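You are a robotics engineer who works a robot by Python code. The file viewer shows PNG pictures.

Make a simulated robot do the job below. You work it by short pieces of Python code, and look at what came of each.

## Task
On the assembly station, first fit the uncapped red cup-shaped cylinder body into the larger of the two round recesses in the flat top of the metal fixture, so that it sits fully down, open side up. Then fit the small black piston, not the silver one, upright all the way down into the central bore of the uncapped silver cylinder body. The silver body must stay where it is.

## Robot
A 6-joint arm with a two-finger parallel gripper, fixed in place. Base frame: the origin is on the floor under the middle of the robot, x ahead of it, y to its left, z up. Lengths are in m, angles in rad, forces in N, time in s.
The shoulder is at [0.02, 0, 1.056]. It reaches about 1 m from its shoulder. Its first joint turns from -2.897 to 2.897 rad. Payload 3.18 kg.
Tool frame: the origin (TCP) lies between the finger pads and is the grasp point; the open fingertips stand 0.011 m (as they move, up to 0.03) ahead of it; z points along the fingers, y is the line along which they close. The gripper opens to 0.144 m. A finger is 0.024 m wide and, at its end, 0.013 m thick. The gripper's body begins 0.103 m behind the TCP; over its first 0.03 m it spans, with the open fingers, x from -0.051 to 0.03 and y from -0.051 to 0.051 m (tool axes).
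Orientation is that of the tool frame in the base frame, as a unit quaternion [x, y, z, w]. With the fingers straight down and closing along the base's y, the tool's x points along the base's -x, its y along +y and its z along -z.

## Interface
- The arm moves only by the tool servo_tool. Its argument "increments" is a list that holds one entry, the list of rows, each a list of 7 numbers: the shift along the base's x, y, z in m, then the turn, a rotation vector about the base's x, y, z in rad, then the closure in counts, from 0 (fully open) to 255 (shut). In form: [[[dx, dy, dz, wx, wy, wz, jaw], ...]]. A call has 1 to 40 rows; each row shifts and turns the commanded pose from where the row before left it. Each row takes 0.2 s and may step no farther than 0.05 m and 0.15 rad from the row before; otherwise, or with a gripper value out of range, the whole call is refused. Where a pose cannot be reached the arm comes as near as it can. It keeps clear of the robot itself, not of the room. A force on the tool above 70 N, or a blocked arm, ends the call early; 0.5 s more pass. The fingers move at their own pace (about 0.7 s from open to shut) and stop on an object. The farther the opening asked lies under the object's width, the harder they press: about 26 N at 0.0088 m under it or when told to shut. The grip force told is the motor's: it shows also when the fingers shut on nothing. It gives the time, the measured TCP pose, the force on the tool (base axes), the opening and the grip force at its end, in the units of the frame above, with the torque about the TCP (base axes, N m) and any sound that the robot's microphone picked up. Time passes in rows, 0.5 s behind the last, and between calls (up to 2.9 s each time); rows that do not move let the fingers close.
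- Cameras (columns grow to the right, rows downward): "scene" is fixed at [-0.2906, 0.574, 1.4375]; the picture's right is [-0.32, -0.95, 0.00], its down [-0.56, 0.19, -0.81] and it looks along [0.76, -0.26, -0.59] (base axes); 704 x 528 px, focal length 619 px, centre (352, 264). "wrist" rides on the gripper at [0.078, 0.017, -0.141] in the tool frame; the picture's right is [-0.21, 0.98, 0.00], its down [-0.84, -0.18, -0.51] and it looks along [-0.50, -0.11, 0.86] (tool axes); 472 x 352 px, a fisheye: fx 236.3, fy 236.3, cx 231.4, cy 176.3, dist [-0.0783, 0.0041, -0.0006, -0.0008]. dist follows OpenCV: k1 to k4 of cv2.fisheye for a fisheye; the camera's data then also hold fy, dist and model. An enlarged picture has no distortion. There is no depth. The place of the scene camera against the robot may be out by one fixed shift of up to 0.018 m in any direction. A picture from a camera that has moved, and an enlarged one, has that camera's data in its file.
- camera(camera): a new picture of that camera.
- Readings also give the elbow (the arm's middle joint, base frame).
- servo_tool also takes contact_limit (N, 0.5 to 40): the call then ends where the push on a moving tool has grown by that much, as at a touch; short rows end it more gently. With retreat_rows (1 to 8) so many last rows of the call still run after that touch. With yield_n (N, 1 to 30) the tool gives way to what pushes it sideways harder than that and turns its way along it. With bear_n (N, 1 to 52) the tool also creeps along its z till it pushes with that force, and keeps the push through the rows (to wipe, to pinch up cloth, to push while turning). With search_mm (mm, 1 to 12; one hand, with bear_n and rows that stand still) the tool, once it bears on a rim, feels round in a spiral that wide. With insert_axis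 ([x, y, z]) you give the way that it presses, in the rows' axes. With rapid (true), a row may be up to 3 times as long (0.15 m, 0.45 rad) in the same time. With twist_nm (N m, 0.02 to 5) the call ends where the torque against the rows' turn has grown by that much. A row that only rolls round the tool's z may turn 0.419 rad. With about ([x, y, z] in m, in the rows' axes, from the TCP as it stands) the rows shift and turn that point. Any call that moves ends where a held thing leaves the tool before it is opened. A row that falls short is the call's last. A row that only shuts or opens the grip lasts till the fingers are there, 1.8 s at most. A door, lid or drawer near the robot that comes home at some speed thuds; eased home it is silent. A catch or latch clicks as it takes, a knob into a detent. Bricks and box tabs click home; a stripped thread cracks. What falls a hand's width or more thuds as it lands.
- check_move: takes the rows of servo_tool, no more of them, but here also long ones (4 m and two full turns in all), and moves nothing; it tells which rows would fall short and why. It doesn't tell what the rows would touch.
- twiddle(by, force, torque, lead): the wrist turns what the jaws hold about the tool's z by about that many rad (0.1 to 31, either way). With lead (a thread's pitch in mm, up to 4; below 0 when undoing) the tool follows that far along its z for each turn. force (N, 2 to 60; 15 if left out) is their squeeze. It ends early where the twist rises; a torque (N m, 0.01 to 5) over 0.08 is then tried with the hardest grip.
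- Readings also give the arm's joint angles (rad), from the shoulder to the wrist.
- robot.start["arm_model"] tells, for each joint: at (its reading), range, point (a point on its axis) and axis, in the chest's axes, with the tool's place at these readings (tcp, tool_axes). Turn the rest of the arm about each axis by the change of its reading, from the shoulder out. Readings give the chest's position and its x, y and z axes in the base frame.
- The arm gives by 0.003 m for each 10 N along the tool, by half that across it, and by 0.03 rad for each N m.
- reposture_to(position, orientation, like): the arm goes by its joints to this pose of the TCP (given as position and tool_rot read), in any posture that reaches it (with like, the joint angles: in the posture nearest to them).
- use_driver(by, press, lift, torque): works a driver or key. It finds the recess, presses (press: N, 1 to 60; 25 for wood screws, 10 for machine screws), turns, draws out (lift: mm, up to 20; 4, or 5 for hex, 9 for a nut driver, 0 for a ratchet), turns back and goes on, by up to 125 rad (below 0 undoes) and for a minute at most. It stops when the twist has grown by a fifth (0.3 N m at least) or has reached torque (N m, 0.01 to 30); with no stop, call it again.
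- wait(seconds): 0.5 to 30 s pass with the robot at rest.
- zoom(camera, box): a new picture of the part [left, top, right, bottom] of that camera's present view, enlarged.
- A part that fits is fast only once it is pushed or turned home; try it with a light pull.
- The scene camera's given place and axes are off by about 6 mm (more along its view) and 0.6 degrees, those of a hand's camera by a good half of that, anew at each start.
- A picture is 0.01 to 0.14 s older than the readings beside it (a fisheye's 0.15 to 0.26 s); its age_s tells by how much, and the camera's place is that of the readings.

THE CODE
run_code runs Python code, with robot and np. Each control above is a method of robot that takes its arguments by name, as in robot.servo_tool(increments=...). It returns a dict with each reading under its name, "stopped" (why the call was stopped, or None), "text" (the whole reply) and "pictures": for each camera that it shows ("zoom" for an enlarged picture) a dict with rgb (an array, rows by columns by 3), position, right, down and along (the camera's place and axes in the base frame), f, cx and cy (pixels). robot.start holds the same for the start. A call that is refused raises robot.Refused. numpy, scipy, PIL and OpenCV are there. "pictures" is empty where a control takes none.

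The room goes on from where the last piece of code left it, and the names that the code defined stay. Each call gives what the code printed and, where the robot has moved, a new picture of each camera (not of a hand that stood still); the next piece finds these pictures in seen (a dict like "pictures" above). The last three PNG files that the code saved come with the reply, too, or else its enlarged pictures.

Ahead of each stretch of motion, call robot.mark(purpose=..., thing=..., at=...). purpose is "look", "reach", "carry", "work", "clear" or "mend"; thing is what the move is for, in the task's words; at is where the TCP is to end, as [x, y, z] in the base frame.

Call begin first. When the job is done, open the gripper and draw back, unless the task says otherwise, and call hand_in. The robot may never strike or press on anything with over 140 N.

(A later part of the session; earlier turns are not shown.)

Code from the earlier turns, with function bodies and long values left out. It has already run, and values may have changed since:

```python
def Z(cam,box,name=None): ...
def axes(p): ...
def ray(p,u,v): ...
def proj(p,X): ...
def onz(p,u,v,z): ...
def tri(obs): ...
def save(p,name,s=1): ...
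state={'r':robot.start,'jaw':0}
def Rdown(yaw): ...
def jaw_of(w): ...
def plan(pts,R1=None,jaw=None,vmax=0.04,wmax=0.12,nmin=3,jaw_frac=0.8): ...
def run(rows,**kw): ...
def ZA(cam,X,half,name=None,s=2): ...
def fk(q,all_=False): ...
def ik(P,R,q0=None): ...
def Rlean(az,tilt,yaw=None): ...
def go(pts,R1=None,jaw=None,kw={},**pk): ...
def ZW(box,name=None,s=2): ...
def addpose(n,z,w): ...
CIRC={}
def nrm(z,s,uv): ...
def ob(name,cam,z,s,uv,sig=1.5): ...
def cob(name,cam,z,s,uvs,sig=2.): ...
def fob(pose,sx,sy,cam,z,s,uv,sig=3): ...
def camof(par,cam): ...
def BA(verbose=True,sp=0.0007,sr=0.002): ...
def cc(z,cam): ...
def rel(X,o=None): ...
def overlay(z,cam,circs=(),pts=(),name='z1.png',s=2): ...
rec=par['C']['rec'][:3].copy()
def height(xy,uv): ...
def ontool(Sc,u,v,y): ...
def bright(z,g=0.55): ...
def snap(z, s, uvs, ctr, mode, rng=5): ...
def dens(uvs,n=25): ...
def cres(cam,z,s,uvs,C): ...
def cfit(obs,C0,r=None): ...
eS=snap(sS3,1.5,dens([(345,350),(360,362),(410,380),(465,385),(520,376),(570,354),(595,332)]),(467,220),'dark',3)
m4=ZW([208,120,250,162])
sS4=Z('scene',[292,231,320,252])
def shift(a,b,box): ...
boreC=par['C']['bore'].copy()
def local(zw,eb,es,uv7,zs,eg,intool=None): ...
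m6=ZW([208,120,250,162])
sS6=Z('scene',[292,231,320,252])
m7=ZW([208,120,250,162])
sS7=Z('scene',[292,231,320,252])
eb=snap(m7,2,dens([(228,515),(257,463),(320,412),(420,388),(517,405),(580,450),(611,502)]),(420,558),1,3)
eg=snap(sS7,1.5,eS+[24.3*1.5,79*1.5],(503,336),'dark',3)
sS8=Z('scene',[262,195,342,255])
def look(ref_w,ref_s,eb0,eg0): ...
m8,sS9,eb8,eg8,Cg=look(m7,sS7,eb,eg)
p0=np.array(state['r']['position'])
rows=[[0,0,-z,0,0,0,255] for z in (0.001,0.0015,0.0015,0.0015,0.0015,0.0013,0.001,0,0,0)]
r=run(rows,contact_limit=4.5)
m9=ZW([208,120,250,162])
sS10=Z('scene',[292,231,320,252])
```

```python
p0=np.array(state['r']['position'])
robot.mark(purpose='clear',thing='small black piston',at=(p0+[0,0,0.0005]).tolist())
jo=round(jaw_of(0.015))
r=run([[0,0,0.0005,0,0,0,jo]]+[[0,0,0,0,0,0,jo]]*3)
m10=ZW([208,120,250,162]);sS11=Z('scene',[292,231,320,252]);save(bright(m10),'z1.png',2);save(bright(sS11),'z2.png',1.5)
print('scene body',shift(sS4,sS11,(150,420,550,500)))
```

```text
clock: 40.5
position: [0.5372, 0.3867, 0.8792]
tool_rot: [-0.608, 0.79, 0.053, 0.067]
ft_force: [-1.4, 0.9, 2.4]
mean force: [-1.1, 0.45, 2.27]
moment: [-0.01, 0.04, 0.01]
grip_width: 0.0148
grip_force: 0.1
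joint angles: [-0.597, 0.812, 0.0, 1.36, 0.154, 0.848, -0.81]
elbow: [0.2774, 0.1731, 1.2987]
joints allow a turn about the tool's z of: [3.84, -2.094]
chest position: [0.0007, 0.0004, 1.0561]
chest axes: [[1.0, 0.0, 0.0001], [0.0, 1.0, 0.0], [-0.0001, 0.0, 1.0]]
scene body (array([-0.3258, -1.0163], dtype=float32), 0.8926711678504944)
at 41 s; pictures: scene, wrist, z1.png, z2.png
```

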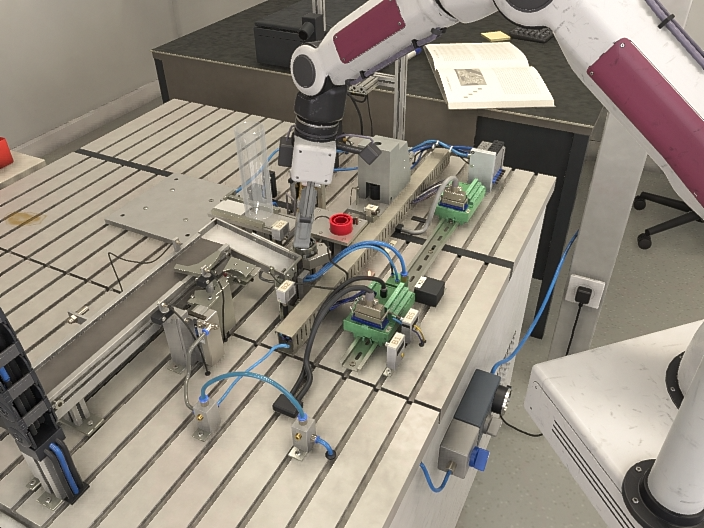

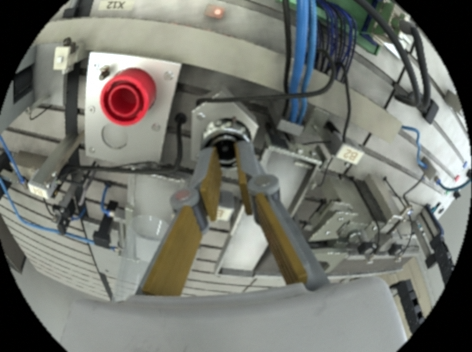

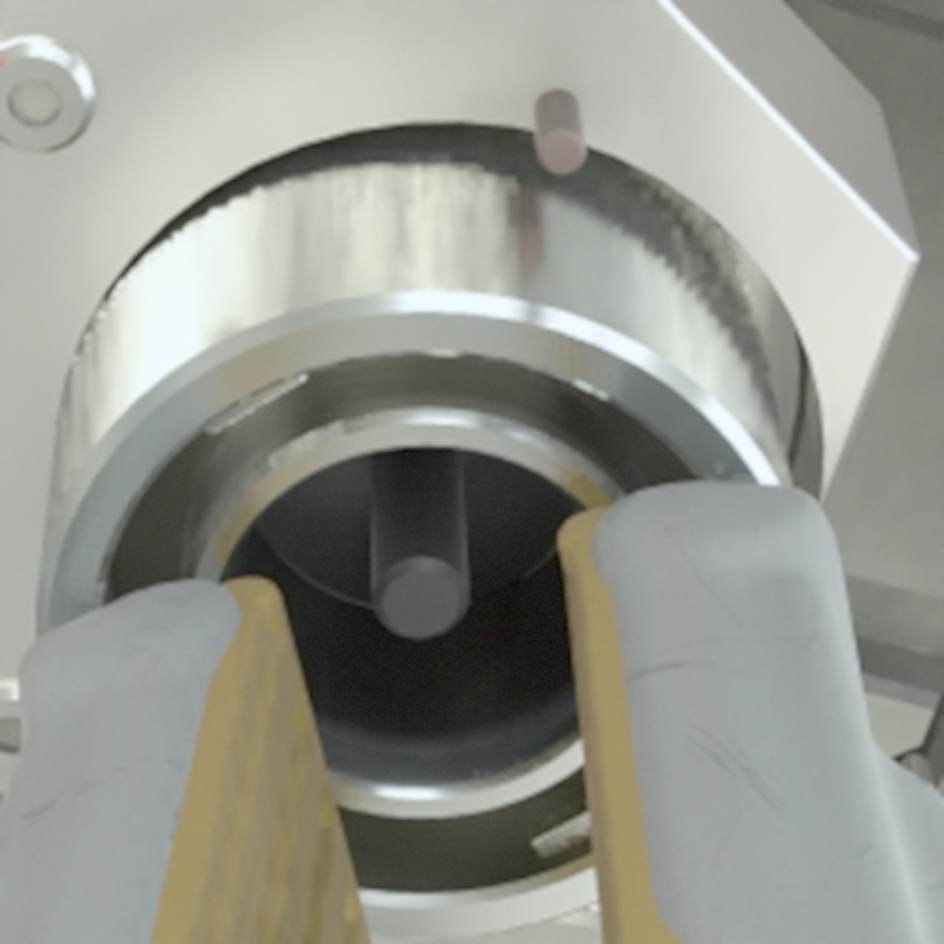

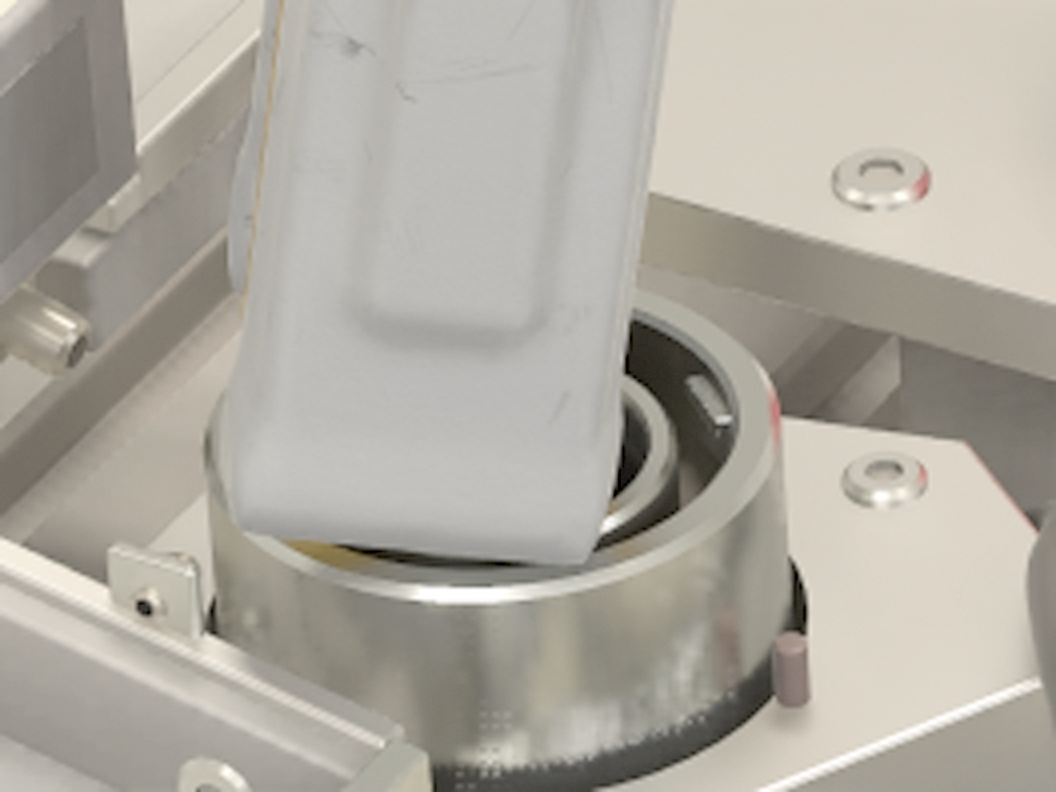

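```python
p0=np.array(state['r']['position']);end=np.array([0.49,0.34,0.975])
rows=plan([p0+[0,0,0.025],p0+[-0.01,-0.01,0.06],end],None,vmax=0.02)
for i,x in enumerate(rows): x[6]=float(round(np.interp(i,[1,len(rows)-2],[jo,jaw_of(0.09)])))
rows+=[[0,0,0,0,0,0,rows[-1][6]]]
ck=robot.check_move(increments=[rows])['text'];print(ck);assert 'every row' in ck
robot.mark(purpose='clear',thing='small black piston',at=end.tolist())
r=run(rows)
n1=ZA('wrist',boreC[:3],24);save(bright(n1),'z1.png',2)
n2=ZA('wrist',rec+[0,0,0.01],28,'z2.png')
sE=Z('scene',[288,207,364,264]);save(sE,'z3.png',1.5)
```

```text
every row is in reach
clock: 42.8
position: [0.4888, 0.341, 0.9732]
tool_rot: [-0.607, 0.79, 0.051, 0.067]
ft_force: [1.0, 0.3, -0.3]
moment: [0.04, -0.01, 0.0]
grip_width: 0.0901
grip_force: 0.1
joint angles: [-0.579, 0.541, 0.0, 1.56, 0.141, 0.918, -0.81]
elbow: [0.2167, 0.1275, 1.3735]
joints allow a turn about the tool's z of: [3.84, -2.094]
chest position: [0.0008, 0.0004, 1.0561]
chest axes: [[1.0, 0.0, 0.0], [0.0, 1.0, 0.0], [0.0, 0.0, 1.0]]
at 43 s; pictures: scene, wrist, z1.png, z2.png, z3.png
```

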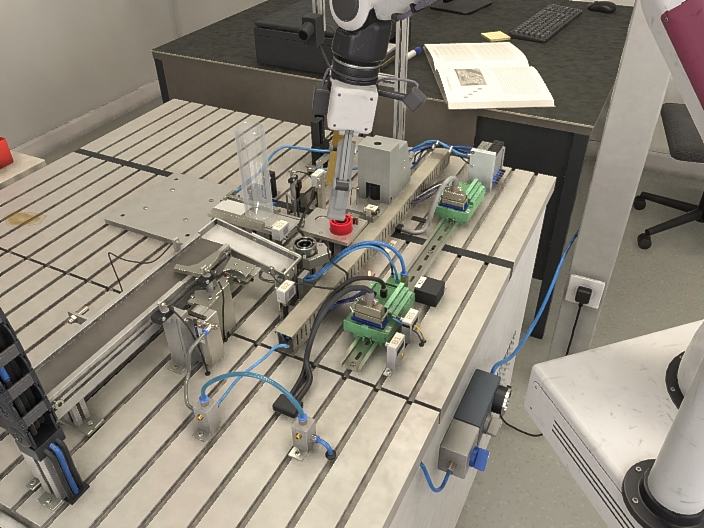

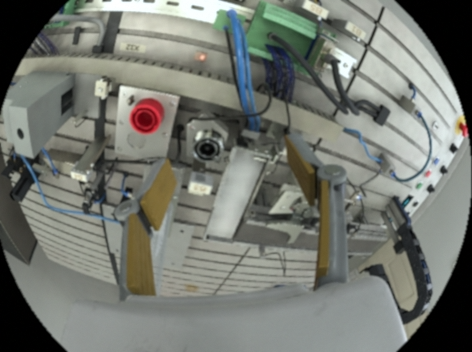

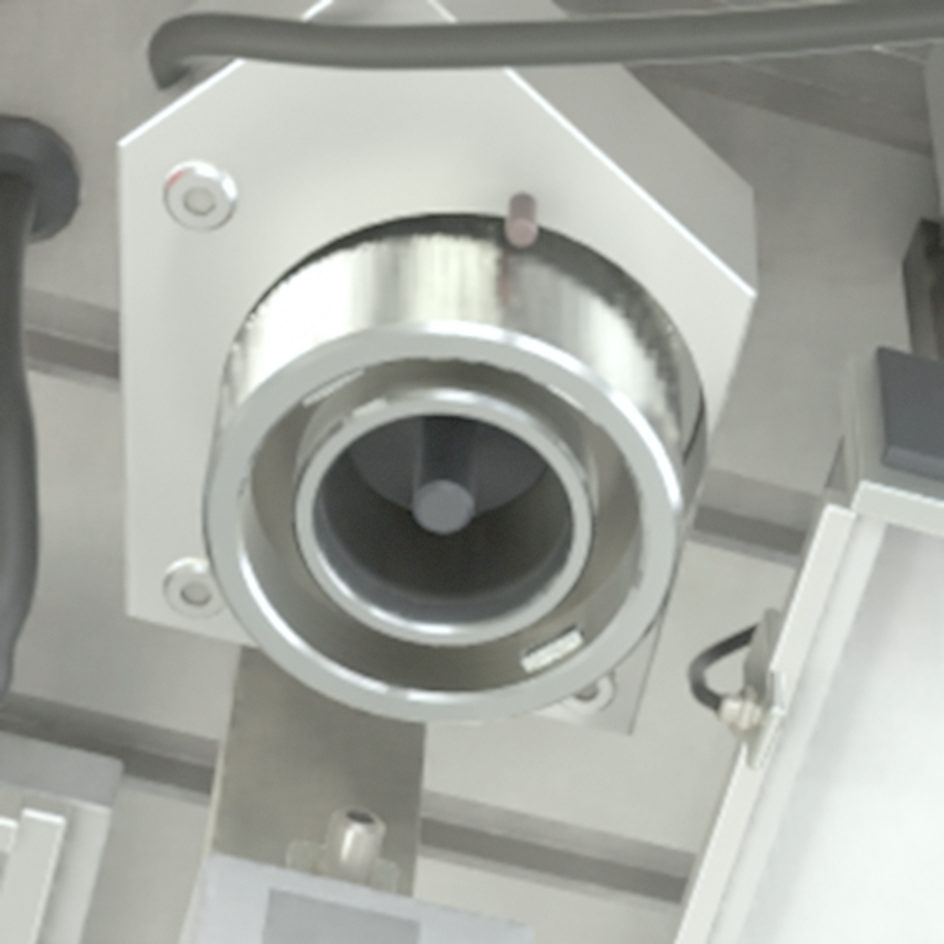

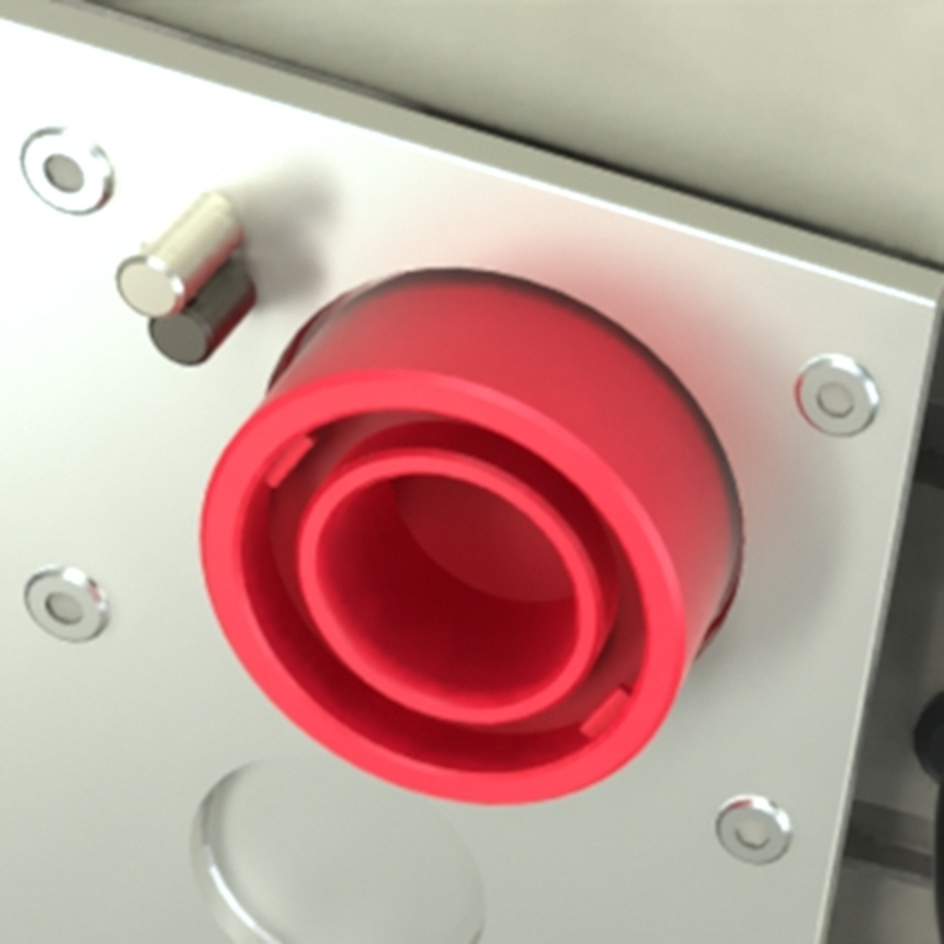

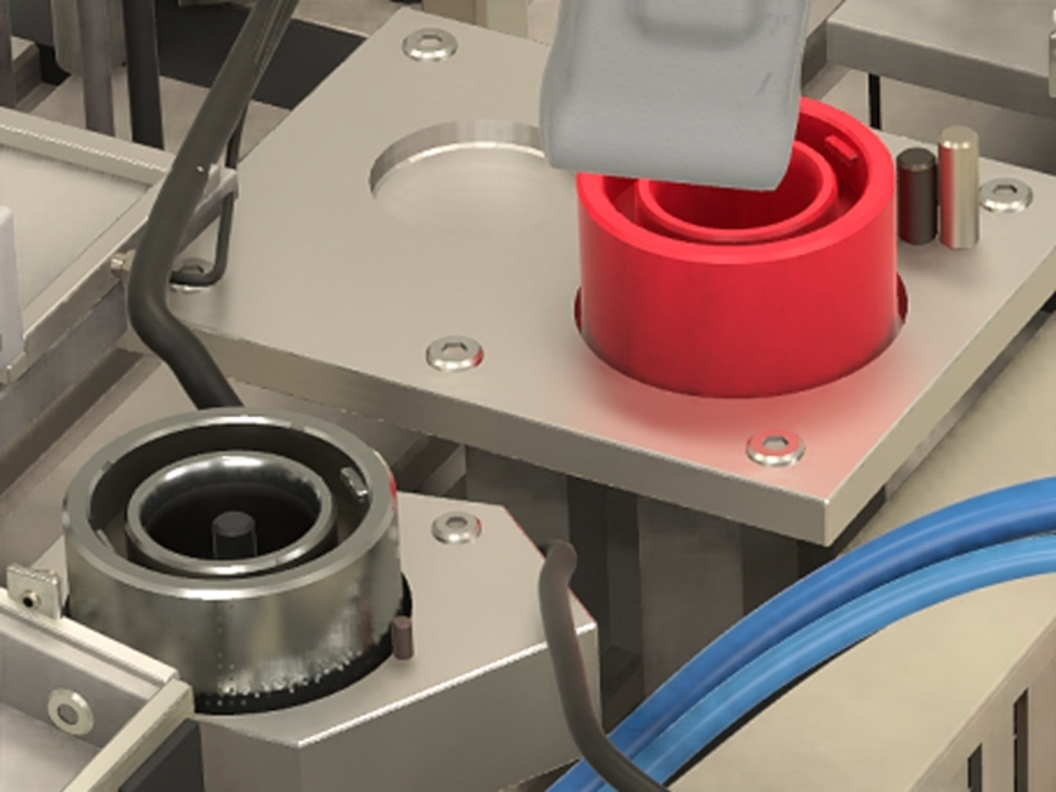

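```python
addpose('N',n1,0.09)
ob('s6','N',n1,2,(199,199),2);ob('s7','N',n1,2,(196,592),3);ob('bpin','N',n1,2,(521,233),2);ob('k3','N',n1,2,(754,294),3)
for n,uv in dict(s3=(64,173),s4=(64,607),s1=(835,399),s2=(752,834),pin=(147,288)).items(): ob(n,'N',n2,2,uv,2)
ob('pend','N',n1,2,(443,508),2);ob('pend','S',sE,1.5,(233,521),2)
CIRC['silE']=[0.5375,0.3865,0.848,0.0167];CIRC['redE']=[0.5806,0.3091,0.852,0.0166]
cob('silE','N',n1,2,[(239,530),(645,525),(440,358),(440,692),(300,405),(585,404),(300,645),(585,643)],3)
cob('silE','S',sE,1.5,[(90,508),(371,494),(235,421),(228,578),(145,440),(323,440),(133,558),(329,554)],3)
cob('redE','N',n2,2,[(242,545),(647,635),(395,411),(490,771),(560,474),(320,703)],3)
cob('redE','S',sE,1.5,[(604,180),(868,172),(735,246),(650,229),(825,225)],3)
par=BA(False);Cn=par['C']
print('silver shift mm',((Cn['silE'][:3]-Cn['sil'][:3])*1000).round(1))
print('stem top from silver rim centre mm',((par['P']['pend']-Cn['silE'][:3])*1000).round(1),'bore floor below rim ~21.6, piston ~18.5-19 tall')
print('red rim from recess centre mm',((Cn['redE'][:3]-Cn['rec'][:3])*1000).round(1),'seated = 24.7-5.1')
```

```text
silver shift mm [ 1.1 -0.4  0.3]
stem top from silver rim centre mm [ 0.1 -0.1 -3.4] bore floor below rim ~21.6, piston ~18.5-19 tall
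red rim from recess centre mm [-0.3  0.1 19.9] seated = 24.7-5.1
at 43 s; pictures: none, as the robot has not moved
```

Request:
hand_in()

```text
Handed in.
```

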